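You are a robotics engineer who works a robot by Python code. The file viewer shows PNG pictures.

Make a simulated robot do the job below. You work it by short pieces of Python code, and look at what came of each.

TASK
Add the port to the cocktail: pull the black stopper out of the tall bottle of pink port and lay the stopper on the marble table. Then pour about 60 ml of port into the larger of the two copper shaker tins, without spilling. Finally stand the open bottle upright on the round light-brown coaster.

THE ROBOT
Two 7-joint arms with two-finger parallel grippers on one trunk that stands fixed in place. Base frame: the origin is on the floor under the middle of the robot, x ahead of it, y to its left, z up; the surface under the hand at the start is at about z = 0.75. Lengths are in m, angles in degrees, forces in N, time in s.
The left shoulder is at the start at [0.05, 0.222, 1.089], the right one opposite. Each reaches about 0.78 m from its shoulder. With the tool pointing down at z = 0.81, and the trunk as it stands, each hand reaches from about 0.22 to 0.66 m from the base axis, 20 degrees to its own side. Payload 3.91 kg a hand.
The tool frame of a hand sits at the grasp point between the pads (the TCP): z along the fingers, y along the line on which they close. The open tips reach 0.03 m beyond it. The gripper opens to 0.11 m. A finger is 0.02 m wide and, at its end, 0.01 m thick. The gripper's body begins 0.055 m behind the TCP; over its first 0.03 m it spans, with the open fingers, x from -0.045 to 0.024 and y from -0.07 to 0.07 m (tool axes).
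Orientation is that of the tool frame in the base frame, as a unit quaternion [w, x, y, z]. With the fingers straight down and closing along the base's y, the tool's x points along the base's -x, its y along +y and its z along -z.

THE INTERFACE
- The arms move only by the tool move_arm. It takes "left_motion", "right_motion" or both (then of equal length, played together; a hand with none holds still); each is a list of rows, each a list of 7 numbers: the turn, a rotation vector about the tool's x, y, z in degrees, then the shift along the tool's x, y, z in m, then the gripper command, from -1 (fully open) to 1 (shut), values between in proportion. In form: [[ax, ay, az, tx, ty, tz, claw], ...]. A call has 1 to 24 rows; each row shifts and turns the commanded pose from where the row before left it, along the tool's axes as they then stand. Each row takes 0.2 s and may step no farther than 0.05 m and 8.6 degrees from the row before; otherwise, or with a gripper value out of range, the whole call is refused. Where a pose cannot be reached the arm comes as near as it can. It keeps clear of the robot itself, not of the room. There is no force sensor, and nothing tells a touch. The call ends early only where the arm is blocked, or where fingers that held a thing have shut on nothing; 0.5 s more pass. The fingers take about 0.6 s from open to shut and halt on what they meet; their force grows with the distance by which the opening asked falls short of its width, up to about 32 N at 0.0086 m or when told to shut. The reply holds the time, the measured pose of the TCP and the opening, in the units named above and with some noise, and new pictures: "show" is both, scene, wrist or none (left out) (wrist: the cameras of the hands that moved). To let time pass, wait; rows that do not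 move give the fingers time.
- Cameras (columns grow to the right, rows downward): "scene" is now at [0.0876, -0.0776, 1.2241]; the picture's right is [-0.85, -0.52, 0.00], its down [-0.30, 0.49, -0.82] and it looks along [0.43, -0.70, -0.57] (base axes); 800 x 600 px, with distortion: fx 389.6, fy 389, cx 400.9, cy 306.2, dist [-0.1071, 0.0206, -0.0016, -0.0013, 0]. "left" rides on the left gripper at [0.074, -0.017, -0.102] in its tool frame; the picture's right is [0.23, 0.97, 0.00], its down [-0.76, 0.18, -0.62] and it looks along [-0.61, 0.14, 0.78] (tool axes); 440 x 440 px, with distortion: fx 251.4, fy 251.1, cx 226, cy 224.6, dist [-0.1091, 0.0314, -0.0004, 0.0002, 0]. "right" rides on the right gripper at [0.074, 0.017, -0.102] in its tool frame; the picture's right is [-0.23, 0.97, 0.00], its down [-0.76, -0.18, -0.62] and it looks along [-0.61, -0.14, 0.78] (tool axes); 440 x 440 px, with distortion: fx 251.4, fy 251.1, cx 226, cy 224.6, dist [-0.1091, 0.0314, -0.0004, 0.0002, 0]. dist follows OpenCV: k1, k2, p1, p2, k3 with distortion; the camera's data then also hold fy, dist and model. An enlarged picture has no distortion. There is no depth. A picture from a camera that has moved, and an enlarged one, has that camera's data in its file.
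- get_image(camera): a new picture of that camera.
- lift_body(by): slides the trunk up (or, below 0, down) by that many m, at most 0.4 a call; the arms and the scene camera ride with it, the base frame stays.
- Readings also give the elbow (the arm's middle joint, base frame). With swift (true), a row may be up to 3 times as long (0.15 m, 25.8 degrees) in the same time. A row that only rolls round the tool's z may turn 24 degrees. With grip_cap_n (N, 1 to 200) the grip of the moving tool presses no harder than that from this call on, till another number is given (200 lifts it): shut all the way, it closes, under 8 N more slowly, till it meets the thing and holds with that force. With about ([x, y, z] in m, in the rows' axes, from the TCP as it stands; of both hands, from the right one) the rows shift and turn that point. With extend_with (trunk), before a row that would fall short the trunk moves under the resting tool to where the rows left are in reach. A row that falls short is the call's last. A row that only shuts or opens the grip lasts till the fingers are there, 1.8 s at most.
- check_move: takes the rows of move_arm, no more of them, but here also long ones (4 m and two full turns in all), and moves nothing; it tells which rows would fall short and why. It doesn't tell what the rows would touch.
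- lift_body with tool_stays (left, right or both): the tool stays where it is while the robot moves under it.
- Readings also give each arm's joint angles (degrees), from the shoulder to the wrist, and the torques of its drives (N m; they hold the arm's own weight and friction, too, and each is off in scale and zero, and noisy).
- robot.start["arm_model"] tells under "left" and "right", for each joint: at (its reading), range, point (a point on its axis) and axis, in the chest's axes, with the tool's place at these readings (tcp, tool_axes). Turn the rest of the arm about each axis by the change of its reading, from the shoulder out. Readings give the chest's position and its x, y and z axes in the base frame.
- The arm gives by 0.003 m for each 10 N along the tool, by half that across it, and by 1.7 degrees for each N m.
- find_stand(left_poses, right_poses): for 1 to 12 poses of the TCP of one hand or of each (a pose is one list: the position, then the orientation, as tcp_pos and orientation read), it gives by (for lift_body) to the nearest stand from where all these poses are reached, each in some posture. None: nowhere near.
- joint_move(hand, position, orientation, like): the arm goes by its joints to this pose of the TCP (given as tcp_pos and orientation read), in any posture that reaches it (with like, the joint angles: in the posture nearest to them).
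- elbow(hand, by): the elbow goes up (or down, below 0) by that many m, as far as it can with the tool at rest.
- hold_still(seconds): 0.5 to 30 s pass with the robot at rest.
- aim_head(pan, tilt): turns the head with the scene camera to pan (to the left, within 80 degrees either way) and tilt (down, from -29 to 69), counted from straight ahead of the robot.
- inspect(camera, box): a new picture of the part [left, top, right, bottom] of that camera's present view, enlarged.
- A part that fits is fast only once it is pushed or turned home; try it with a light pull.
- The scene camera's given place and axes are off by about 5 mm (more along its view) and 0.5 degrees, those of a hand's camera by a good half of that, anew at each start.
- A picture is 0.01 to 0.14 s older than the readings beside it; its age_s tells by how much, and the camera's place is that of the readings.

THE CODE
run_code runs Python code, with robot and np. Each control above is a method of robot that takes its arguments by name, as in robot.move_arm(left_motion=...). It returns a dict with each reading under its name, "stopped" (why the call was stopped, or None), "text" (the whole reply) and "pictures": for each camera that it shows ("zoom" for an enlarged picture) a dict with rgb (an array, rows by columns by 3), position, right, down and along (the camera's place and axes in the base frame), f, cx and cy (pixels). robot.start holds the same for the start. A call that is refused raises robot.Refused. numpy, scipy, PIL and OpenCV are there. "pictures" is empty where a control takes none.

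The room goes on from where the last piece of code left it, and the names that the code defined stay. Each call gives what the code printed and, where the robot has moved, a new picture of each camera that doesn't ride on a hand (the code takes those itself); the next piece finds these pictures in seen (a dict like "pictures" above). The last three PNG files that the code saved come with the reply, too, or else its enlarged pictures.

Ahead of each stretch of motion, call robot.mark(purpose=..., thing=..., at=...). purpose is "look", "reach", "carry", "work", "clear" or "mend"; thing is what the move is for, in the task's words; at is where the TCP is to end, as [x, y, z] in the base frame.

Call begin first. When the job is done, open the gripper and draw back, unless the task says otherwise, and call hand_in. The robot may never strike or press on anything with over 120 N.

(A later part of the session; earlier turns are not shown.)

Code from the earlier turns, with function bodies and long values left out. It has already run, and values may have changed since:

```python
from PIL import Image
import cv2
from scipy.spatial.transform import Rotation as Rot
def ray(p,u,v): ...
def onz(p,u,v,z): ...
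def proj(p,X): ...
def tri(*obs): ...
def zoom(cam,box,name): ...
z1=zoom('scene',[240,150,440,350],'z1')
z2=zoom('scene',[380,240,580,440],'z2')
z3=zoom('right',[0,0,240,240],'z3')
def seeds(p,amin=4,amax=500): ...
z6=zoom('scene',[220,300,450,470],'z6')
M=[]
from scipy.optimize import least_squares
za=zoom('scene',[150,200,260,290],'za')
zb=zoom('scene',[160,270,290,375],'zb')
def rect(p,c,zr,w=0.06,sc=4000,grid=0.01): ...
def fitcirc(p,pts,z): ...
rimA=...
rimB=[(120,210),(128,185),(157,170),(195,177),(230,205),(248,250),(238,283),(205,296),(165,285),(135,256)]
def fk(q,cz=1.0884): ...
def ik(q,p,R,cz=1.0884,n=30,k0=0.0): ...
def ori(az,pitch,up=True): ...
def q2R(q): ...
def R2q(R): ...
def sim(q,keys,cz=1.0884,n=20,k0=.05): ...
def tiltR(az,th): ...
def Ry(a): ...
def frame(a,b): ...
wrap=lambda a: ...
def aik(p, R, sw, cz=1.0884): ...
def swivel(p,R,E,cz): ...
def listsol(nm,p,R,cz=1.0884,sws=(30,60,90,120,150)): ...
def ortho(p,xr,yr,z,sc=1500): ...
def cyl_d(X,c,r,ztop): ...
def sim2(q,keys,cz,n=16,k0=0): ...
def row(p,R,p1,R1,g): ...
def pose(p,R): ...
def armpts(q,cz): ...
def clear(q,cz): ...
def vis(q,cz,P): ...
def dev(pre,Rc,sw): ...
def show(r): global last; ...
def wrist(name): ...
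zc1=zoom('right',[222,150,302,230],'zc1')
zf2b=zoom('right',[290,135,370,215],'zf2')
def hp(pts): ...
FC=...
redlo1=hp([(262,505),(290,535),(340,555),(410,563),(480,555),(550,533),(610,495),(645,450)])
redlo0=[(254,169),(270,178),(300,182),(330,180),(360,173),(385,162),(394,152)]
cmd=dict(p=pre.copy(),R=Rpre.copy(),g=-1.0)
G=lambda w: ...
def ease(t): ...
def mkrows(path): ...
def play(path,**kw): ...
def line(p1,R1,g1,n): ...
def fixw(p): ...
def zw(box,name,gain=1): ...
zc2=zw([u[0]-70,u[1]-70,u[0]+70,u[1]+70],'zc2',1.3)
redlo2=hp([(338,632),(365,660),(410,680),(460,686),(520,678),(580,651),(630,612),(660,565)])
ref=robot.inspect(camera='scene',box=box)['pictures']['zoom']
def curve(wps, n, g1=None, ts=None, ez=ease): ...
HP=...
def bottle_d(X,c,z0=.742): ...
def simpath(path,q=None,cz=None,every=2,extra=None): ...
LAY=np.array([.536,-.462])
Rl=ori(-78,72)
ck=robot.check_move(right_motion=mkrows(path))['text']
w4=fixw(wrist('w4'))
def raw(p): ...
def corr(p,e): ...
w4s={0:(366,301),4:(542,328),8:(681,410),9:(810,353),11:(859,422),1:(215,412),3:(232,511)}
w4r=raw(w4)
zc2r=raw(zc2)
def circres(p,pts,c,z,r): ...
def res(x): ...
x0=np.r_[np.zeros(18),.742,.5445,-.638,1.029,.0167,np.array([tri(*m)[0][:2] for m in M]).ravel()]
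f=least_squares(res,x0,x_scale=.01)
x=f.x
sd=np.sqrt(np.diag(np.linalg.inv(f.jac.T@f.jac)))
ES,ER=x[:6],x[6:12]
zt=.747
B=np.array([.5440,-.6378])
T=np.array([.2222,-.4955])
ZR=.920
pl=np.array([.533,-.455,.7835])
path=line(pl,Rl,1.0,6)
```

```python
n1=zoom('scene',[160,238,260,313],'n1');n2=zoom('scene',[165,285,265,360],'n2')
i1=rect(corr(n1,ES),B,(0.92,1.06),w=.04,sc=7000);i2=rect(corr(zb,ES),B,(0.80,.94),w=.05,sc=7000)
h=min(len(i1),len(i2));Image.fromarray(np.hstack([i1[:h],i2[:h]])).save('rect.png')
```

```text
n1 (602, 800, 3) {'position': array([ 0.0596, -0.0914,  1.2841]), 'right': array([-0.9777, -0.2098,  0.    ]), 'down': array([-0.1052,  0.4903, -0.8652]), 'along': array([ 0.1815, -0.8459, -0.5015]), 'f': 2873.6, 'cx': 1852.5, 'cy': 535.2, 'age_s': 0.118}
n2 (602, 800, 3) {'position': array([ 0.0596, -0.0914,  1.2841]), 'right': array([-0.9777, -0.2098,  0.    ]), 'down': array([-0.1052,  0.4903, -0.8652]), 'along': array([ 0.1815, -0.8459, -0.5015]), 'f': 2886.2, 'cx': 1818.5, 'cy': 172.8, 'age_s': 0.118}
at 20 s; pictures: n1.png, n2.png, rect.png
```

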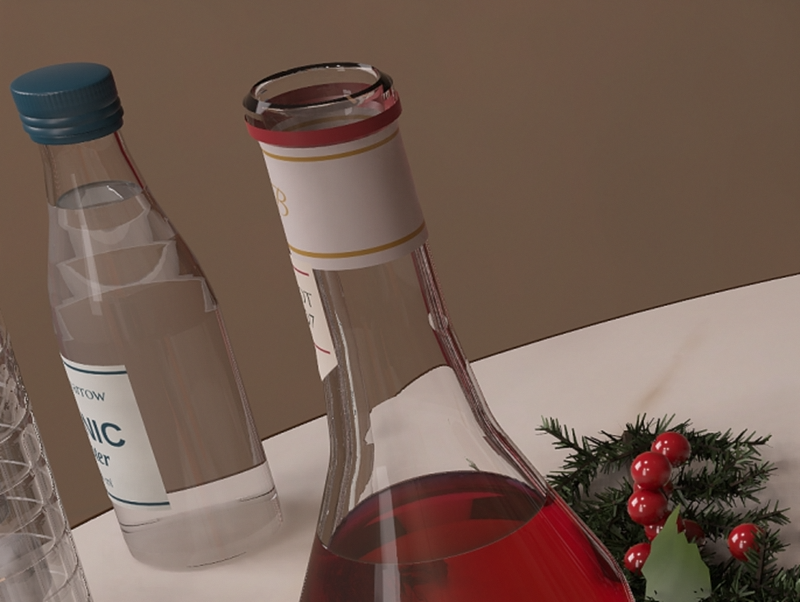

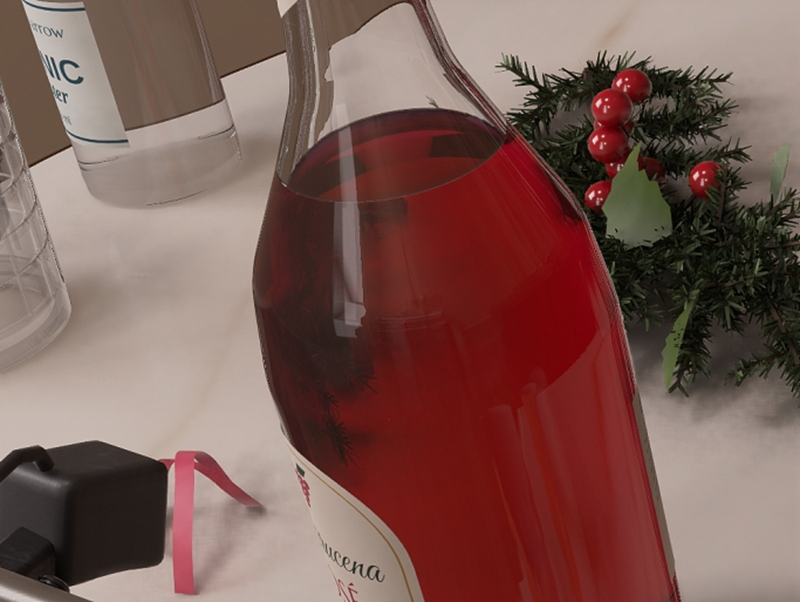

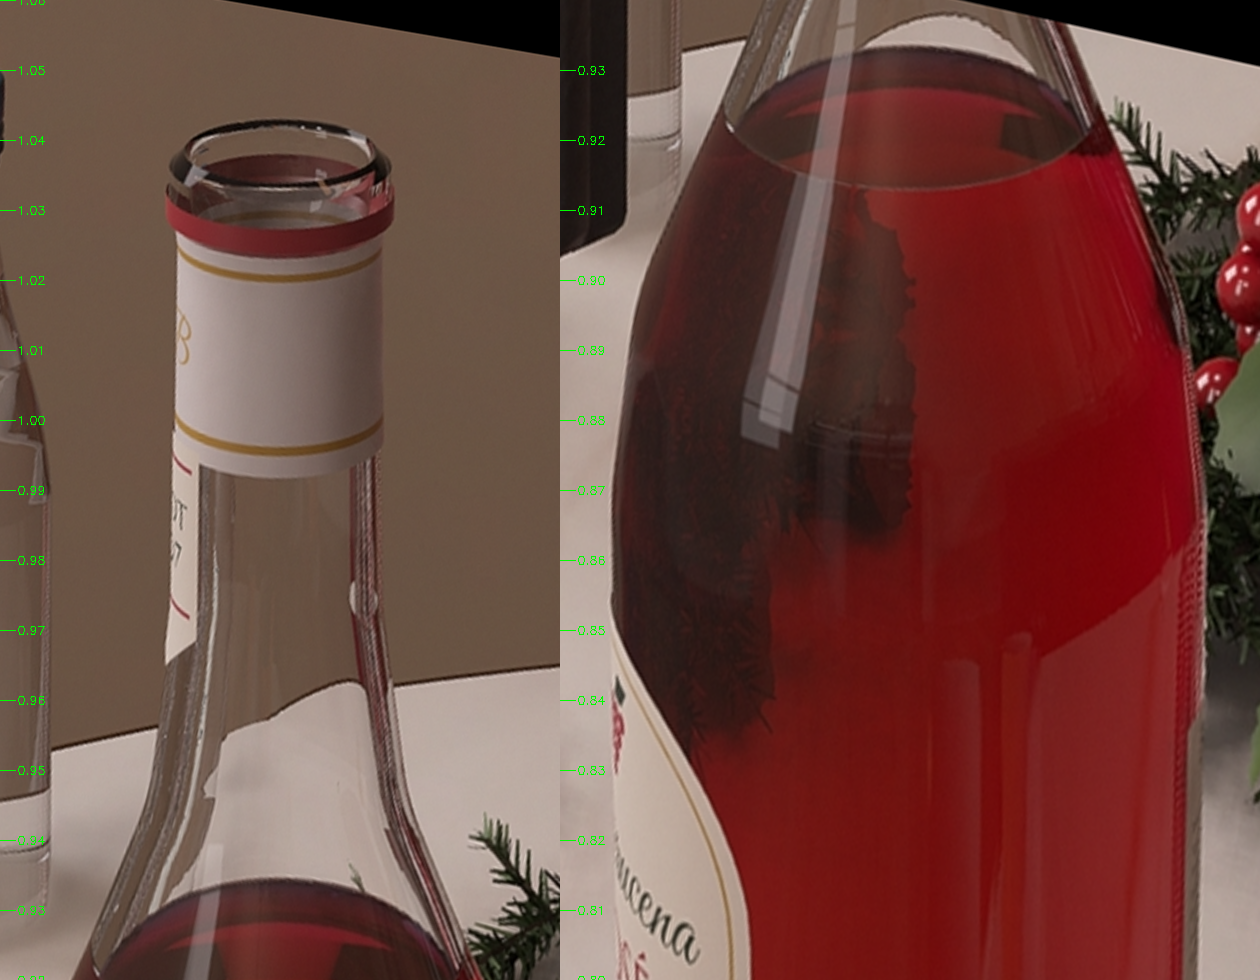

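```python
PZ=np.array([.747,.752,.86,.87,.88,.89,.897,.91,.92,.93,.94,.945,.95,.96,.972,1.028,1.029,1.036,1.039])-.747
PR=np.array([.039,.0425,.0425,.0421,.0411,.0399,.0383,.0327,.0283,.0243,.0204,.0187,.0179,.0165,.0143,.0143,.0163,.0163,.0135])
def inner(w):
    h=np.arange(.009,.292,.0005)+.00025;r=np.interp(h,PZ,np.where(PZ>.26,.0143,PR));k=np.gradient(r,h)
    return h,np.maximum(r-w*np.sqrt(1+k*k),.0117)
def vol(th,d,w=.0027):
    # volume under the level plane; d = height of the level above the lower lip
    h,r=inner(w);t=np.radians(th);L=.292*np.cos(t)-r[-1]*np.sin(t)+d
    a=np.clip((L-h*np.cos(t))/np.sin(t)/r,-1,1)
    return 1e6*.0005*np.sum(r*r*(np.arccos(-a)+a*np.sqrt(1-a*a)))
def volup(z,w=.0027):
    h,r=inner(w);return np.interp(z,h+.00025,np.cumsum(np.pi*r*r*500))
from scipy.optimize import brentq
for w in (.002,.0027,.0035):
    V0=volup(.176,w);print(w,V0,'level after 60',brentq(lambda z:V0-volup(z,w)-60,.1,.2),[(v,round(brentq(lambda t:V0-vol(t,0,w)-v,50,95),2)) for v in (0,20,40,50,60,70,80,100)])
print('ml per mm',vol(80,.001)-vol(80,0))
C=fitcirc(corr(z2,ES),[(300,98),(320,78),(355,72),(395,81),(421,104),(405,126),(365,133),(325,123)],zt+.005)[0];print('coaster',C)
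print(fitcirc(corr(z3,ER),[(26,355),(40,342),(70,347),(95,363),(106,385),(95,400),(65,397),(38,380)],zt+.005))
C=C[:2]
def clear(q,cz):
    X,rr=armpts(q,cz)
    return min((cyl_d(X,T,.047,ZR)-rr).min(),(cyl_d(X,np.array([.048,-.582]),.045,.877)-rr).min())
AZ=-78;Rb=ori(AZ,25);pb=np.r_[B,.848]-.009*Rb[:,2]
base_t=Rb.T@(np.r_[B,zt]-pb);ax_t=Rb.T@[0,0,1.]
hh=np.arange(0,.2925,.004);an=np.linspace(0,2*np.pi,24,endpoint=False)
BP=np.array([Rb.T@(np.r_[B+np.interp(h,PZ,PR)*np.array([np.cos(a),np.sin(a)]),zt+h]-pb) for h in hh for a in an])
def binfo(p,R):
    X=p+BP@R.T;return 'tilt %.1f tin %.3f low %.3f'%(np.degrees(np.arccos(min(1,(R@ax_t)[2]))),cyl_d(X,T,.047,ZR).min(),X[:,2].min())
path_b=curve([([.529,-.462,.825],ori(AZ,60)),([*(B-.115*ori(AZ,0)[:2,2]),.856],ori(AZ,30)),([*(B-.07*ori(AZ,0)[:2,2]),.855],Rb),(pb,Rb)],16)
gs=np.interp(np.arange(16),[0,2,7],[G(.048),G(.048),-1]);path_b=[(p,R,g) for (p,R,_),g in zip(path_b,gs)]
FP=np.array([[x,y,z] for x in(-.01,.01) for y in(-.055,.055) for z in(.03,.015,0,-.02)])
qb=simpath(path_b,extra=lambda p,R:'bot %.3f low %.3f'%(bottle_d(p+np.vstack([HP,FP])@R.T,B,zt).min(),(p+np.vstack([HP,FP])@R.T)[:,2].min()))
print('fruit top',tri((corr(z1,ES),305,395),(corr(w4r,ER),40,15)))
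```

```text
0.002 789.7450665365644 level after 60 0.15432960183472486 [(0, 77.25), (20, 78.11), (40, 78.82), (50, 79.14), (60, 79.43), (70, 79.71), (80, 79.98), (100, 80.49)]
0.0027 761.2891252728564 level after 60 0.15347896456712867 [(0, 77.54), (20, 78.42), (40, 79.14), (50, 79.47), (60, 79.77), (70, 80.05), (80, 80.32), (100, 80.84)]
0.0035 729.4181435080949 level after 60 0.15246324029154726 [(0, 77.66), (20, 78.57), (40, 79.31), (50, 79.64), (60, 79.95), (70, 80.23), (80, 80.51), (100, 81.04)]
ml per mm 12.22835412485415
coaster [ 0.3756 -0.8602  0.0494]
(array([ 0.3782, -0.8606,  0.0505]), np.float64(0.0010158349808954692))
1 [ 0.532 -0.455  0.793] d 0.007 1.6 [  39   27  -10   61    9  -92 -109] e 0.0000 elb [ 0.23 -0.36  0.95] clr 0.040 bot 0.089 low 0.762
3 [ 0.53  -0.459  0.817] d 0.013 3.8 [  38   29  -13   67    5  -95 -107] e 0.0000 elb [ 0.23 -0.36  0.95] clr 0.035 bot 0.108 low 0.786
5 [ 0.526 -0.473  0.838] d 0.014 7.0 [  35   31  -17   73   -3  -95 -103] e 0.0000 elb [ 0.22 -0.37  0.94] clr 0.026 bot 0.101 low 0.808
7 [ 0.521 -0.506  0.854] d 0.020 7.8 [ 33  34 -22  74 -14 -91 -98] e 0.0000 elb [ 0.2  -0.38  0.94] clr 0.014 bot 0.072 low 0.828
9 [ 0.524 -0.549  0.856] d 0.023 3.5 [ 34  37 -25  68 -20 -84 -94] e 0.0000 elb [ 0.2  -0.39  0.95] clr 0.008 bot 0.038 low 0.833
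11 [ 0.534 -0.591  0.854] d 0.020 0.0 [ 38  38 -25  58 -21 -76 -94] e 0.0000 elb [ 0.21 -0.4   0.96] clr 0.010 bot 0.014 low 0.832
13 [ 0.54  -0.62   0.852] d 0.012 0.0 [ 41  38 -25  49 -21 -70 -94] e 0.0000 elb [ 0.22 -0.4   0.97] clr 0.016 bot 0.012 low 0.831
15 [ 0.542 -0.63   0.852] d 0.003 0.0 [ 43  37 -26  45 -21 -67 -94] e 0.0000 elb [ 0.23 -0.4   0.98] clr 0.020 bot 0.011 low 0.830
fruit top (array([ 0.6149, -0.5579,  0.8115]), [np.float64(0.001913282720400593), np.float64(0.0019132827204003818)])
at 20 s; pictures: none, as the robot has not moved
```

```python
def dirv(az):return np.array([np.cos(np.radians(az)),np.sin(np.radians(az)),0])
def pourpose(th,phi,psi,H=.03,back=.008):
    Rt=tiltR(phi,th);R=Rt@ori(psi,25)@FIX
    lip=np.r_[T,ZR+H]-back*dirv(phi);mouth=lip-.0117*Rt@dirv(phi)
    return mouth-R@(base_t+.292*ax_t),R
FIX=np.eye(3)
def run_sim(q,path,cz):
    p,R=fk(q,cz)[:2];cm=9;em=0
    for p1,R1,g in path:
        rv=Rot.from_matrix(R.T@R1).as_rotvec()
        for t in (.5,1):q,e=ik(q,p+(p1-p)*t,R@Rot.from_rotvec(rv*t).as_matrix(),cz)
        cm=min(cm,clear(q,cz));em=max(em,e);p,R=p1,R1
    f=fk(q,cz);return q,'sw%4d c%3d e%d'%(swivel(f[0],f[1],f[2][3],cz),cm*1000,em*1000)
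def build(AZ,phi,psi):
    sv=dict(cmd);out=[]
    Rb=ori(AZ,25);pb=np.r_[B,.848]-.009*Rb[:,2]
    def add(pa):out.append(pa);cmd.update(p=pa[-1][0],R=pa[-1][1])
    add(curve([([.531,-.462,.825],ori((AZ-78)/2,60)),([*(B-.115*ori(AZ,0)[:2,2]),.856],ori(AZ,30)),([*(B-.07*ori(AZ,0)[:2,2]),.855],Rb),(pb,Rb)],12))
    pp,Rp=pourpose(79,phi,psi)
    add(curve([(pb+[-.003,.004,.04],Rb),((pb+pp)/2+[0,0,.03],tiltR(phi,25)@ori((AZ+psi)/2,25)),(pp,Rp)],16))
    Rk=ori(-63,25);pk=np.r_[C,.853]-.009*Rk[:,2]
    add(curve([([.42,-.49,.95],tiltR(phi,35)@ori(psi,25)),([.42,-.61,.97],ori(-75,25)),([.385,-.80,.94],ori(-65,25)),(pk+[0,0,.04],Rk),(pk,Rk)],20))
    cmd.update(sv);return out
cz=1.142;qn=np.array(last['right_joint angles'])
for AZ_,phi,psi in ((-78,-165,-80),(-84,-165,-80),(-84,-155,-72)):
  P3=build(AZ_,phi,psi)
  for sw in (0,30,60,75,90):
    q,E=min(aik(cmd['p'],cmd['R'],sw,cz),key=lambda o:np.abs(o[0]-qn).sum());st=''
    for i,pa in enumerate(P3):
        q,t=run_sim(q,pa,cz);st+=' | '+t
        if i==1:st+=' v%d %d '%(1000*vis(q,cz,np.r_[T,.94]),1000*vis(q,cz,np.r_[T,.94]-.15*dirv(phi)))+str(q.round().astype(int))
    print(AZ_,phi,psi,sw,'dz %.3f'%(E[2]-.949),st)
```

```text
-78 -165 -80 0 dz -0.014  | sw  22 c 36 e0 | sw   0 c 28 e0 v13 16 [ -7  -2  16 124 -48 -50 -56] | sw  35 c -8 e0
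-78 -165 -80 30 dz 0.001  | sw  49 c  7 e0 | sw  41 c -3 e0 v13 16 [-11  33  -4 124 -43 -76 -27] | sw  67 c 20 e0
-78 -165 -80 60 dz 0.044  | sw  76 c 28 e0 | sw  85 c 38 e0 v-29 16 [ 16  69 -48 124 -24 -99   6] | sw 102 c 43 e0
-78 -165 -80 75 dz 0.072  | sw  90 c 49 e0 | sw  94 c 42 e0 v-38 16 [  36   73  -72  124  -19 -101   13] | sw 116 c 43 e0
-78 -165 -80 90 dz 0.102  | sw 105 c 71 e0 | sw 100 c 42 e0 v-27 12 [  56   73  -94  124  -14 -103   19] | sw 128 c 43 e0
-84 -165 -80 0 dz -0.014  | sw  21 c 53 e0 | sw   2 c 36 e0 v13 16 [ -7   0  15 124 -48 -51 -54] | sw  37 c -6 e0
-84 -165 -80 30 dz 0.001  | sw  47 c 25 e0 | sw  43 c -2 e0 v13 16 [-10  35  -5 124 -42 -78 -26] | sw  69 c 22 e0
-84 -165 -80 60 dz 0.044  | sw  74 c 29 e0 | sw  86 c 42 e0 v-30 16 [ 17  69 -50 124 -23 -99   6] | sw 103 c 43 e0
-84 -165 -80 75 dz 0.072  | sw  89 c 50 e0 | sw  94 c 42 e0 v-38 16 [  37   73  -73  124  -18 -102   14] | sw 117 c 43 e0
-84 -165 -80 90 dz 0.102  | sw 105 c 76 e0 | sw 101 c 42 e0 v-26 11 [  57   73  -95  124  -14 -103   20] | sw 129 c 43 e0
-84 -155 -72 0 dz -0.014  | sw  21 c 53 e0 | sw  -1 c 36 e0 v13 5 [-13  -5  17 131 -35 -45 -67] | sw  40 c -3 e0
-84 -155 -72 30 dz 0.001  | sw  47 c 25 e0 | sw  41 c -1 e0 v13 5 [-18  33  -2 131 -39 -69 -30] | sw  70 c 25 e0
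-84 -155 -72 60 dz 0.044  | sw  74 c 29 e0 | sw  90 c 43 e0 v-24 5 [ 14  73 -52 131 -25 -94   8] | sw 102 c 43 e0
-84 -155 -72 75 dz 0.072  | sw  89 c 50 e0 | sw  97 c 43 e0 v-38 5 [ 36  76 -76 131 -22 -97  14] | sw 116 c 43 e0
-84 -155 -72 90 dz 0.102  | sw 105 c 76 e0 | sw 102 c 43 e0 v-37 5 [ 56  76 -98 131 -19 -99  19] | sw 129 c 43 e0
at 20 s; pictures: none, as the robot has not moved
```

```python
def vis2(q,cz,P):
    X,rr=armpts(q,cz);X=X[6:];rr=rr[6:].copy();rr[6:18]=np.linspace(.05,.036,12)
    c=np.array([.0596,-.0914,cz+.142]);d=(P-c);L=np.linalg.norm(d);d/=L
    t=np.clip((X-c)@d,0,L);return (np.linalg.norm(X-c-t[:,None]*d,axis=1)-rr).min()
for sw in (50,58):
 for phi,psi in ((-165,-65),(-165,-55),(-155,-60),(-155,-50),(-145,-60),(-145,-50),(-145,-40),(-135,-50),(-135,-40)):
    P3=build(-80,phi,psi)
    q,E=min(aik(cmd['p'],cmd['R'],sw,cz),key=lambda o:np.abs(o[0]-qn).sum());st=''
    for i,pa in enumerate(P3):
        q,t=run_sim(q,pa,cz);st+=' | '+t
        if i==1:st+=' v%d %d %d '%(1000*vis2(q,cz,np.r_[T,.92]),1000*vis2(q,cz,np.r_[T,.95]),1000*vis2(q,cz,np.r_[T,.95]-.15*dirv(phi)))+str(q.round().astype(int))+' ty %.2f'%pa[-1][1][2,1]
    print(phi,psi,sw,'dz %.3f'%(E[2]-.949),st)
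```

```text
-165 -65 50 dz 0.027  | sw  66 c 16 e0 | sw  80 c 25 e0 v4 20 27 [  3  62 -39 118 -46 -94  -1] ty -0.97 | sw  92 c 26 e0
-165 -55 50 dz 0.027  | sw  66 c 16 e0 | sw  83 c 17 e0 v13 29 36 [  3  61 -43 113 -57 -93   0] ty -0.92 | sw  91 c 18 e0
-155 -60 50 dz 0.027  | sw  66 c 16 e0 | sw  83 c 33 e0 v7 22 16 [ -3  66 -38 126 -45 -90   2] ty -0.98 | sw  90 c 31 e0
-155 -50 50 dz 0.027  | sw  66 c 16 e0 | sw  86 c 24 e0 v18 34 26 [ -2  65 -42 121 -57 -89   3] ty -0.95 | sw  88 c 18 e0
-145 -60 50 dz 0.027  | sw  66 c 16 e0 | sw  89 c 34 e0 v1 14 0 [ -8  73 -35 136 -37 -86   6] ty -0.98 | sw  87 c 36 e0
-145 -50 50 dz 0.027  | sw  66 c 16 e0 | sw  92 c 31 e0 v15 30 11 [ -8  71 -41 132 -50 -86   7] ty -0.98 | sw  84 c 23 e0
-145 -40 50 dz 0.027  | sw  66 c 16 e0 | sw  94 c 21 e0 v29 41 23 [ -7  69 -45 126 -62 -86   8] ty -0.95 | sw  81 c 10 e0
-135 -50 50 dz 0.027  | sw  66 c 16 e0 | sw 104 c 34 e0 v8 20 -5 [-11  81 -42 141 -44 -82  13] ty -0.98 | sw  78 c 29 e0
-135 -40 50 dz 0.027  | sw  66 c 16 e0 | sw 105 c 28 e0 v24 35 8 [-10  78 -47 136 -57 -84  13] ty -0.98 | sw 157 c 16 e184
-165 -65 58 dz 0.041  | sw  74 c 27 e0 | sw  87 c 25 e0 v-12 0 27 [ 13  66 -53 118 -42 -98   4] ty -0.97 | sw 100 c 26 e0
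-165 -55 58 dz 0.041  | sw  74 c 27 e0 | sw  90 c 14 e0 v-4 10 36 [ 13  65 -56 113 -53 -98   4] ty -0.92 | sw 100 c 14 e0
-155 -60 58 dz 0.041  | sw  74 c 27 e0 | sw  91 c 33 e0 v-9 5 16 [ 10  70 -53 126 -42 -94   7] ty -0.98 | sw  99 c 31 e0
-155 -50 58 dz 0.041  | sw  74 c 27 e0 | sw  93 c 24 e0 v2 17 26 [  9  69 -57 121 -53 -95   6] ty -0.95 | sw  98 c 18 e0
-145 -60 58 dz 0.041  | sw  74 c 27 e0 | sw  96 c 40 e0 v-11 1 0 [  7  77 -53 136 -35 -89  11] ty -0.98 | sw  97 c 37 e0
-145 -50 58 dz 0.041  | sw  74 c 27 e0 | sw  98 c 31 e0 v3 16 11 [  6  75 -57 132 -48 -90  10] ty -0.98 | sw  96 c 23 e0
-145 -40 58 dz 0.041  | sw  74 c 27 e0 | sw 100 c 21 e0 v15 27 23 [  6  73 -60 126 -60 -91  10] ty -0.95 | sw  94 c 10 e0
-135 -50 58 dz 0.041  | sw  74 c 27 e0 | sw 107 c 39 e0 v2 13 -5 [  5  83 -59 141 -43 -84  16] ty -0.98 | sw  93 c 29 e0
-135 -40 58 dz 0.041  | sw  74 c 27 e0 | sw 109 c 28 e0 v17 27 8 [  4  80 -63 136 -56 -86  15] ty -0.98 | sw  90 c 16 e0
at 20 s; pictures: none, as the robot has not moved
```

```python
AZ=-83;Rb=ori(AZ,25);pb=np.r_[B,.848]-.009*Rb[:,2]
robot.mark(purpose='reach',thing='tall bottle of pink port',at=[float(v) for v in pb])
r=robot.elbow(hand='right',by=0.034);show(r)
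path_b=curve([([.532,-.462,.826],ori(-80,60)),([*(B-.115*ori(AZ,0)[:2,2]),.858],ori(AZ,31)),([*(B-.065*ori(AZ,0)[:2,2]),.856],Rb),(pb,Rb)],17)
gs=np.interp(np.arange(17),[0,2,7],[G(.048),G(.048),-1]);path_b=[(p,R,float(g)) for (p,R,_),g in zip(path_b,gs)]
qb=simpath(path_b,extra=lambda p,R:'bot %.3f low %.3f'%(bottle_d(p+np.vstack([HP,FP])@R.T,B,zt).min(),(p+np.vstack([HP,FP])@R.T)[:,2].min()))
ck=robot.check_move(right_motion=mkrows(path_b))['text'];print(ck)
assert 'every row' in ck and r['right_elbow'][2]>.972 and np.linalg.norm(np.array(r['right_tcp_pos'])-pl)<.003
r6=play(path_b)
w6=wrist('w6')
zs=zoom('scene',[130,230,330,400],'zs')
```

```text
t 20.5 stop None p [0.5325, -0.4545, 0.7832] q [0.098, 0.768, -0.621, 0.123] open 0.0482 
 j [43.9, 37.0, -31.7, 57.8, 29.4, -86.8, -99.6] tq [8.85, 5.74, 3.85, 4.8, -0.16, 0.17, -0.01] elb [0.2322, -0.396, 0.9778] cz 1.1418 sw 52 clr 0.024
1 [ 0.533 -0.455  0.792] d 0.006 1.4 [ 44  37 -32  60  28 -88 -98] e 0.0000 elb [ 0.23 -0.39  0.98] clr 0.024 bot 0.088 low 0.760
3 [ 0.532 -0.458  0.814] d 0.012 3.4 [ 44  39 -34  65  24 -92 -94] e 0.0000 elb [ 0.23 -0.4   0.98] clr 0.023 bot 0.105 low 0.783
5 [ 0.532 -0.468  0.835] d 0.012 5.8 [ 45  40 -38  69  17 -94 -90] e 0.0000 elb [ 0.23 -0.4   0.98] clr 0.023 bot 0.106 low 0.805
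7 [ 0.53  -0.497  0.853] d 0.018 7.7 [ 45  41 -44  68   5 -95 -85] e 0.0000 elb [ 0.23 -0.41  0.99] clr 0.024 bot 0.080 low 0.826
9 [ 0.531 -0.534  0.858] d 0.019 4.1 [ 46  42 -48  63  -3 -91 -83] e 0.0000 elb [ 0.23 -0.41  0.99] clr 0.025 bot 0.048 low 0.835
11 [ 0.537 -0.577  0.856] d 0.021 0.9 [ 48  41 -49  54  -6 -83 -82] e 0.0000 elb [ 0.23 -0.41  1.  ] clr 0.030 bot 0.019 low 0.834
13 [ 0.541 -0.61   0.854] d 0.015 0.0 [ 51  41 -49  45  -6 -76 -83] e 0.0000 elb [ 0.24 -0.4   1.  ] clr 0.037 bot 0.012 low 0.832
15 [ 0.543 -0.627  0.852] d 0.007 0.0 [ 53  40 -49  38  -6 -71 -84] e 0.0000 elb [ 0.25 -0.4   1.01] clr 0.044 bot 0.012 low 0.830
16 [ 0.543 -0.63   0.852] d 0.002 0.0 [ 53  39 -49  37  -6 -70 -84] e 0.0000 elb [ 0.25 -0.4   1.01] clr 0.045 bot 0.011 low 0.830
every row is in reach
t 24.3 stop None p [0.5423, -0.6294, 0.8525] q [0.354, 0.631, -0.56, 0.402] open 0.11 
 j [52.9, 39.2, -48.6, 37.3, -6.8, -70.2, -84.3] tq [9.32, 5.85, 2.53, 3.6, -0.62, 0.0, -0.01] elb [0.2495, -0.3991, 1.0073] cz 1.1417 sw 66 clr 0.045
 err [-0.0007  0.0003  0.0007] [ 0.2  -0.18 -0.05]
zs (602, 800, 3) {'position': array([ 0.0596, -0.0914,  1.2849]), 'right': array([-0.9777, -0.2098,  0.    ]), 'down': array([-0.1052,  0.4903, -0.8652]), 'along': array([ 0.1815, -0.8459, -0.5015]), 'f': 1301.4, 'cx': 997.5, 'cy': 267.7, 'age_s': 0.117}
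at 24 s; pictures: scene, w6.png, zs.png
```

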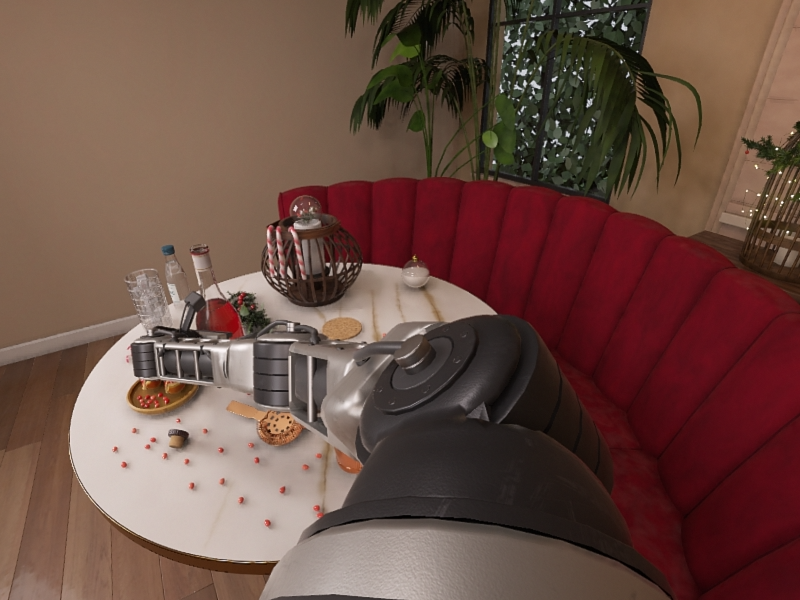

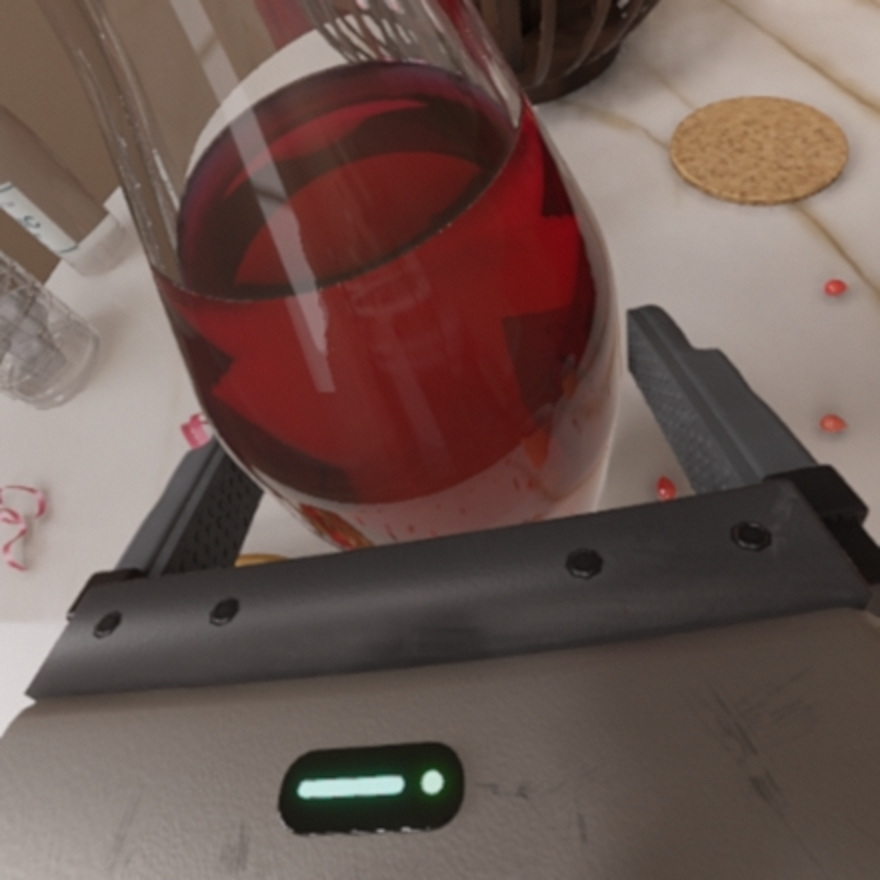

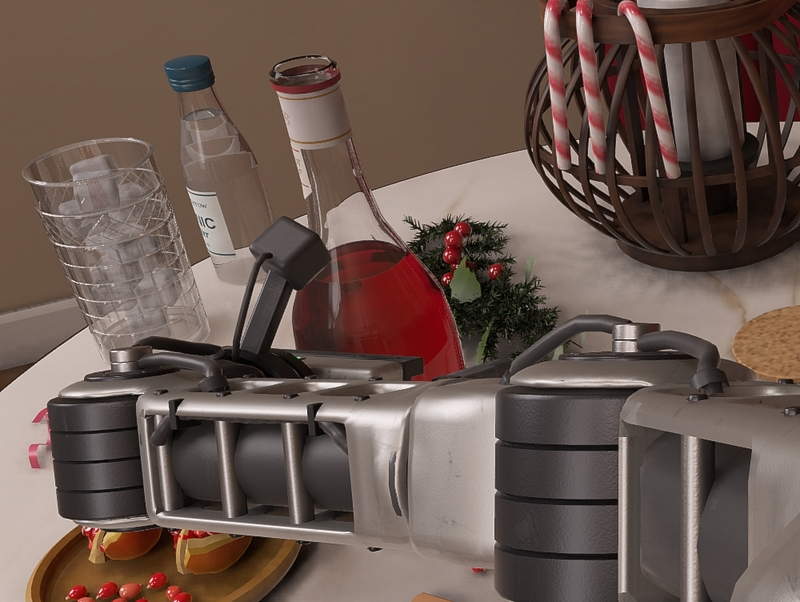

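```python
def overlay(p,curves,name,sc=2,gain=1):
    im=cv2.resize(np.clip(p['rgb']*float(gain),0,255).astype(np.uint8),None,fx=sc,fy=sc,interpolation=cv2.INTER_CUBIC)
    for X,col in curves:
        X=np.array(X);c=X-p['position'];ok=(c@p['along'])>.55*np.linalg.norm(c,axis=1)
        if ok.sum():
            for u,v in (proj(p,X[ok])+.5)*sc-.5: cv2.circle(im,(int(round(u)),int(round(v))),1,col,-1)
    if name:Image.fromarray(im).save(name+'.png')
    return im
A_=np.linspace(0,2*np.pi,120)
def ring(c,z,r):return np.c_[c[0]+r*np.cos(A_),c[1]+r*np.sin(A_),np.full(len(A_),z)]
w6c=corr(w6,ER)
overlay(w6c,[(ring(B,zt+h,np.interp(h,PZ,PR)),(0,255,0) if h!=.176 else (0,255,255)) for h in (.11,.13,.145,.16,.176,.19,.2,.21)],'ov')
cs=hp([(670,150),(690,115),(750,96),(810,107),(848,148),(830,183),(770,202),(705,190)])
print([fitcirc(w6c,cs,z) for z in(.750,.752,.754)])
```

```text
[(array([ 0.374 , -0.8692,  0.0515]), np.float64(0.0012738652362258573)), (array([ 0.3753, -0.8665,  0.051 ]), np.float64(0.0012619918960302054)), (array([ 0.3766, -0.8637,  0.0505]), np.float64(0.0012501185558892458))]
at 24 s; pictures: ov.png
```

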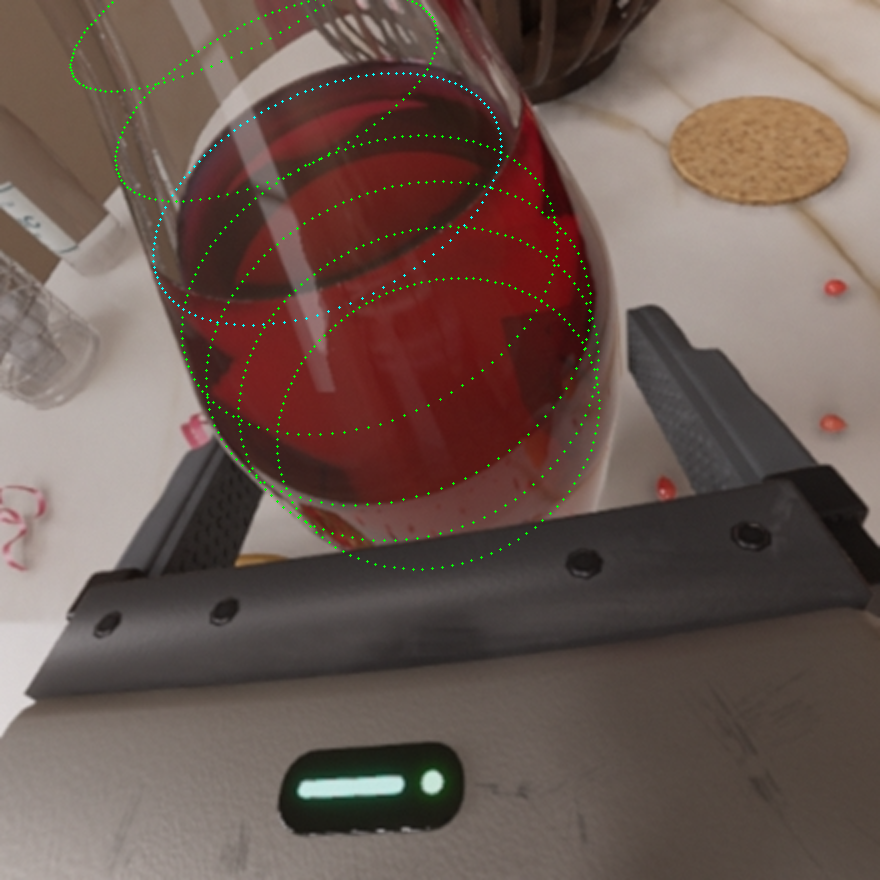

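```python
pb2=pb+.0015*Rb[:,1]
r7=play([(pb2,Rb,G(.100)),(pb2,Rb,G(.092)),(pb2,Rb,G(.085)),(pb2,Rb,1.0)])
w7=wrist('w7')
def zr(box,name=None,gain=1):
    p=robot.inspect(camera='right',box=[int(b) for b in box])['pictures']['zoom']
    if name:Image.fromarray(np.clip(p['rgb']*float(gain),0,255).astype(np.uint8)).resize((880,880),Image.BICUBIC).save(name+'.png')
    return corr(p,ER)
g7=zr([60,0,290,230],'g7',1.3)
n3=zoom('scene',[160,238,260,313],'n3')
```

```text
t 25.9 stop None p [0.5408, -0.6303, 0.8508] q [0.355, 0.631, -0.56, 0.403] open 0.0807 
 j [52.5, 39.6, -48.5, 38.0, -6.7, -70.5, -84.2] tq [9.24, 6.81, 2.9, 4.15, -0.62, 0.05, -0.12] elb [0.2482, -0.4011, 1.0039] cz 1.1417 sw 65 clr 0.043
 err [-0.0007 -0.0004 -0.001 ] [ 0.06 -0.19 -0.05]
n3 (602, 800, 3) {'position': array([ 0.0595, -0.0914,  1.2849]), 'right': array([-0.9777, -0.2098, -0.0001]), 'down': array([-0.1052,  0.4904, -0.8652]), 'along': array([ 0.1815, -0.8459, -0.5015]), 'f': 2873.6, 'cx': 1852.5, 'cy': 535.2, 'age_s': 0.105}
at 26 s; pictures: scene, w7.png, g7.png, n3.png
```

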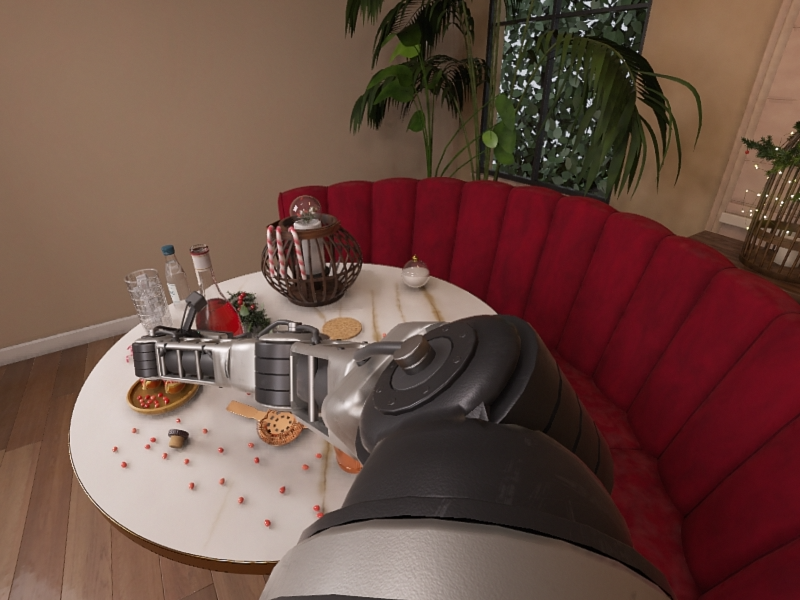

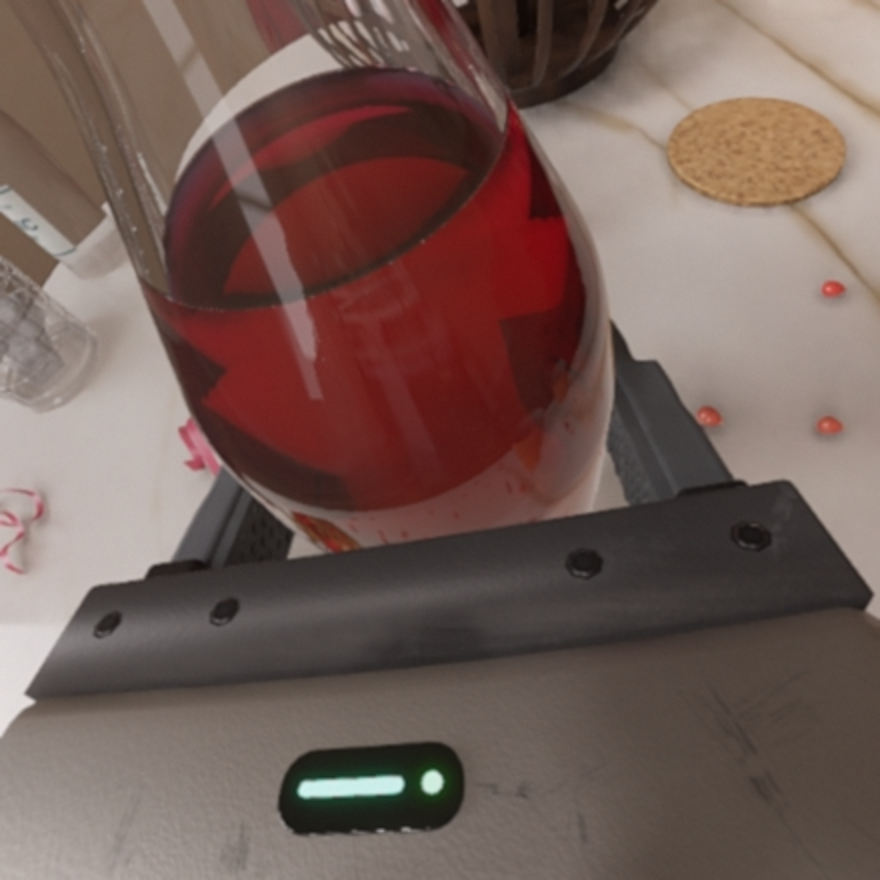

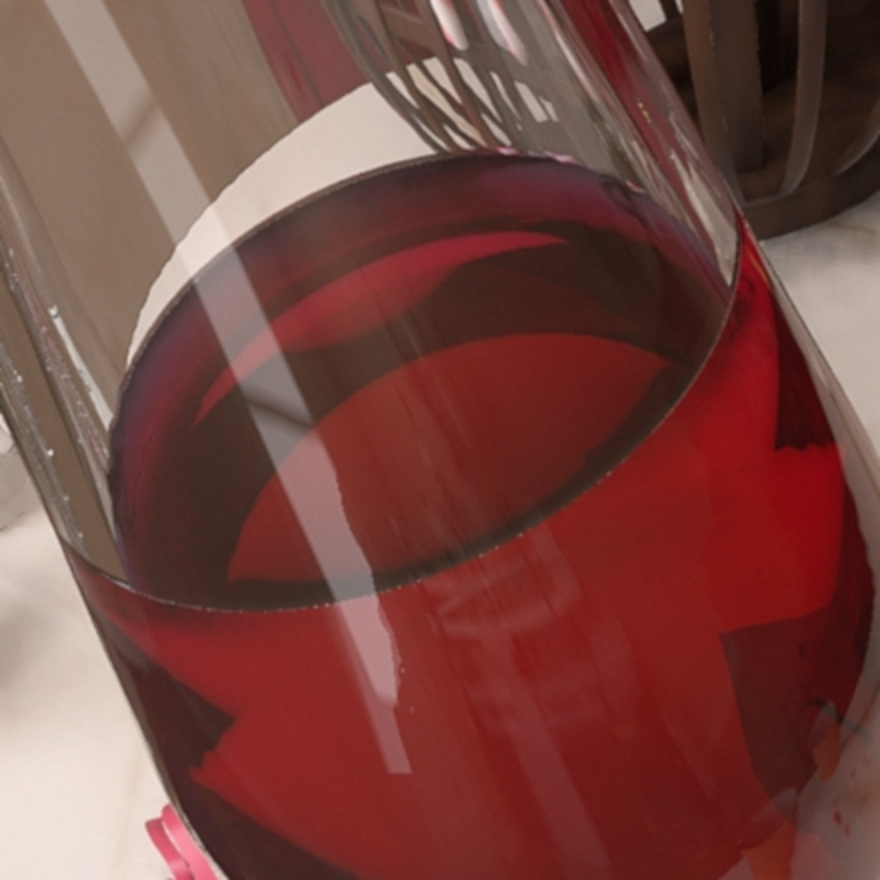

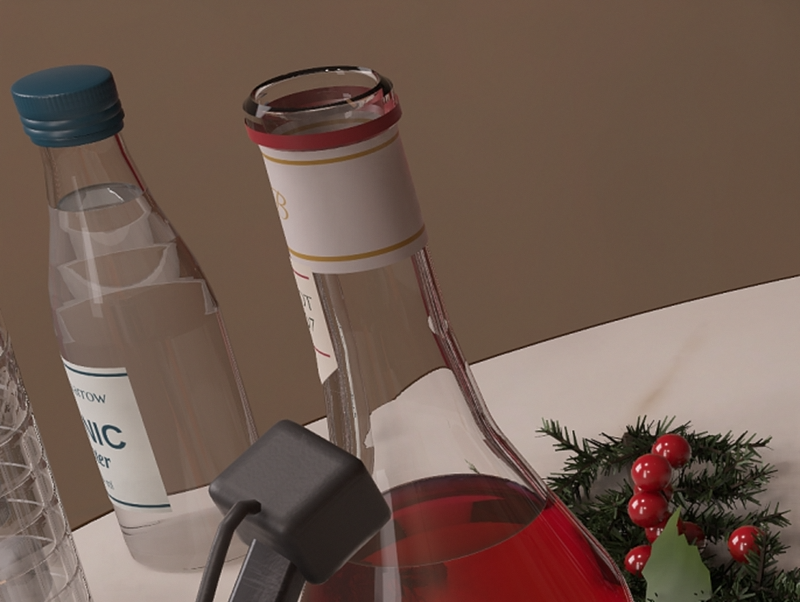

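```python
B=np.array([.5432,-.6380])
base_t=Rb.T@(np.r_[B,zt]-pb2);ax_t=Rb.T@[0,0,1.];print(base_t,ax_t)
BP=np.array([Rb.T@(np.r_[B+np.interp(h,PZ,PR)*np.array([np.cos(a),np.sin(a)]),zt+h]-pb2) for h in hh for a in an])
PHI,PSI=-152,-58
pp,Rp=pourpose(68,PHI,PSI,H=.048,back=.014);print(pp)
path_c=curve([(pb2+[-.002,.004,.035],Rb),([.475,-.535,.915],tiltR(PHI,14)@ori(-73,25)),([.415,-.445,.918],tiltR(PHI,42)@ori(-63,25)),(pp,Rp)],24)
CAMP=np.array([[x,y,z] for x in(.06,.095) for y in(-.003,.037) for z in(-.09,-.135)])
xi=lambda p,R:binfo(p,R)+' hand %.3f'%cyl_d(p+np.vstack([HP,CAMP])@R.T,T,.047,ZR).min()
qp=simpath(path_c,extra=xi)
for th,H,bk in ((74,.039,.01),(78,.033,.008),(81,.033,.008)):
    p_,R_=pourpose(th,PHI,PSI,H,bk);qp=simpath([(p_,R_,1)],q=qp,extra=xi);print(vis2(qp,cz,np.r_[T,.92]),vis2(qp,cz,np.r_[T,.95]))
print(robot.check_move(right_motion=mkrows(path_c))['text'])
```

```text
[-0.0915 -0.0007  0.0518] [ 0.9063  0.     -0.4226]
[ 0.3874 -0.3984  0.9076]
1 [ 0.541 -0.63   0.86 ] d 0.006 0.0 [ 52  41 -48  40  -6 -72 -85] e 0.0000 elb [ 0.25 -0.4   1.01] clr 0.042 tilt 0.0 tin 0.262 low 0.755 hand 0.188
3 [ 0.54  -0.628  0.88 ] d 0.011 0.0 [ 52  43 -48  46  -5 -76 -87] e 0.0000 elb [ 0.24 -0.42  1.01] clr 0.042 tilt 0.0 tin 0.260 low 0.776 hand 0.187
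5 [ 0.535 -0.619  0.895] d 0.010 0.8 [ 50  46 -47  54  -4 -80 -88] e 0.0000 elb [ 0.23 -0.43  1.01] clr 0.040 tilt 0.6 tin 0.252 low 0.789 hand 0.180
7 [ 0.515 -0.59   0.906] d 0.021 3.1 [ 43  53 -44  73   0 -86 -84] e 0.0000 elb [ 0.19 -0.45  1.01] clr 0.036 tilt 4.6 tin 0.222 low 0.799 hand 0.153
9 [ 0.485 -0.549  0.914] d 0.026 4.4 [ 34  61 -41  93   3 -89 -75] e 0.0000 elb [ 0.15 -0.48  1.02] clr 0.043 tilt 11.4 tin 0.181 low 0.803 hand 0.121
11 [ 0.46  -0.513  0.916] d 0.021 4.7 [ 26  67 -39 106   3 -89 -64] e 0.0000 elb [ 0.12 -0.49  1.03] clr 0.050 tilt 19.2 tin 0.148 low 0.804 hand 0.094
13 [ 0.436 -0.478  0.917] d 0.020 5.7 [ 18  71 -38 117  -1 -88 -49] e 0.0000 elb [ 0.1  -0.5   1.04] clr 0.056 tilt 29.5 tin 0.119 low 0.807 hand 0.069
15 [ 0.417 -0.449  0.918] d 0.016 5.6 [ 11  74 -39 125 -10 -87 -35] e 0.0000 elb [ 0.08 -0.5   1.05] clr 0.058 tilt 40.4 tin 0.097 low 0.813 hand 0.056
17 [ 0.404 -0.426  0.916] d 0.012 5.3 [  6  74 -40 128 -20 -88 -22] e 0.0000 elb [ 0.08 -0.5   1.05] clr 0.050 tilt 50.8 tin 0.077 low 0.820 hand 0.053
19 [ 0.394 -0.411  0.912] d 0.008 4.3 [  2  72 -42 129 -30 -88 -13] e 0.0000 elb [ 0.07 -0.5   1.04] clr 0.039 tilt 59.8 tin 0.053 low 0.826 hand 0.033
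21 [ 0.389 -0.401  0.909] d 0.005 2.6 [  0  70 -43 129 -37 -89  -7] e 0.0000 elb [ 0.07 -0.5   1.03] clr 0.037 tilt 65.9 tin 0.036 low 0.831 hand 0.029
23 [ 0.387 -0.398  0.908] d 0.001 0.5 [  0  69 -43 128 -40 -89  -5] e 0.0000 elb [ 0.06 -0.49  1.02] clr 0.037 tilt 68.0 tin 0.030 low 0.832 hand 0.030
0 [ 0.389 -0.398  0.917] d 0.010 6.0 [ -1  69 -43 129 -42 -90   0] e 0.0000 elb [ 0.06 -0.5   1.02] clr 0.037 tilt 74.0 tin 0.025 low 0.851 hand 0.031
0.00556265151576487 0.018799611187054262
0 [ 0.389 -0.398  0.924] d 0.007 4.0 [ -1  69 -42 129 -44 -90   3] e 0.0000 elb [ 0.06 -0.5   1.02] clr 0.037 tilt 78.0 tin 0.022 low 0.864 hand 0.032
0.005407189631277821 0.01871500761844909
0 [ 0.39  -0.397  0.934] d 0.010 3.0 [ -1  69 -41 130 -44 -90   5] e 0.0000 elb [ 0.06 -0.5   1.02] clr 0.038 tilt 81.0 tin 0.024 low 0.878 hand 0.034
0.002378165061755963 0.01616114754845204
every row is in reach
at 26 s; pictures: scene
```

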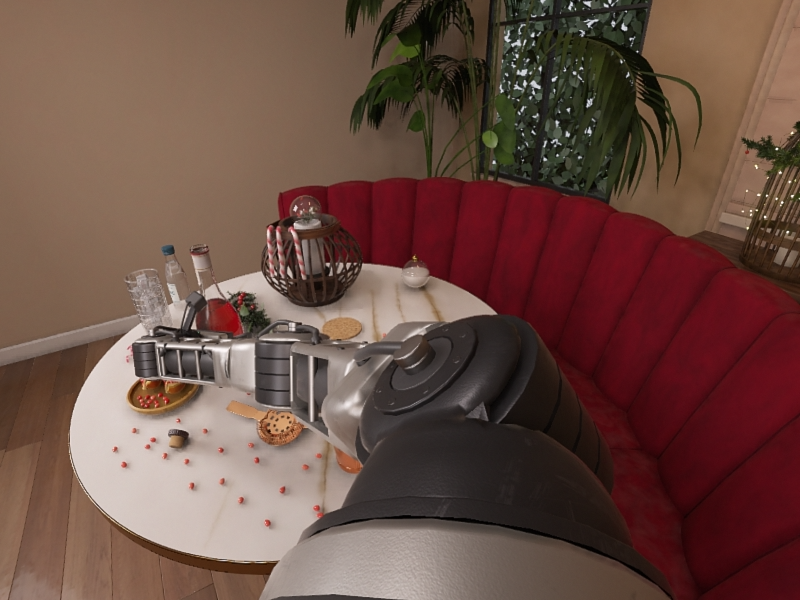

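```python
robot.mark(purpose='carry',thing='tall bottle of pink port',at=[float(v) for v in pp])
r8=play(curve([(pb2+[0,0,.02],Rb),(pb2+[-.005,.008,.042],Rb)],6))
g8=zr([60,0,290,230],'g8',1.3)
n4=zoom('scene',[150,218,250,293],'n4')
```

```text
t 28.2 stop None p [0.5364, -0.6215, 0.8945] q [0.357, 0.632, -0.559, 0.4] open 0.0807 
 j [51.4, 45.2, -46.7, 51.9, -4.2, -79.5, -88.4] tq [13.3, 10.8, 6.16, 5.24, -2.05, -0.02, -0.04] elb [0.2298, -0.4233, 1.0124] cz 1.1422 sw 65 clr 0.043
 err [-0.0001  0.0004  0.0007] [ 0.1   0.25 -0.13]
n4 (602, 800, 3) {'position': array([ 0.0606, -0.0926,  1.2847]), 'right': array([-0.9777, -0.2098,  0.0008]), 'down': array([-0.1061,  0.4914, -0.8644]), 'along': array([ 0.181 , -0.8453, -0.5027]), 'f': 2836.4, 'cx': 1914.9, 'cy': 685.2, 'age_s': 0.129}
at 28 s; pictures: scene, g8.png, n4.png
```

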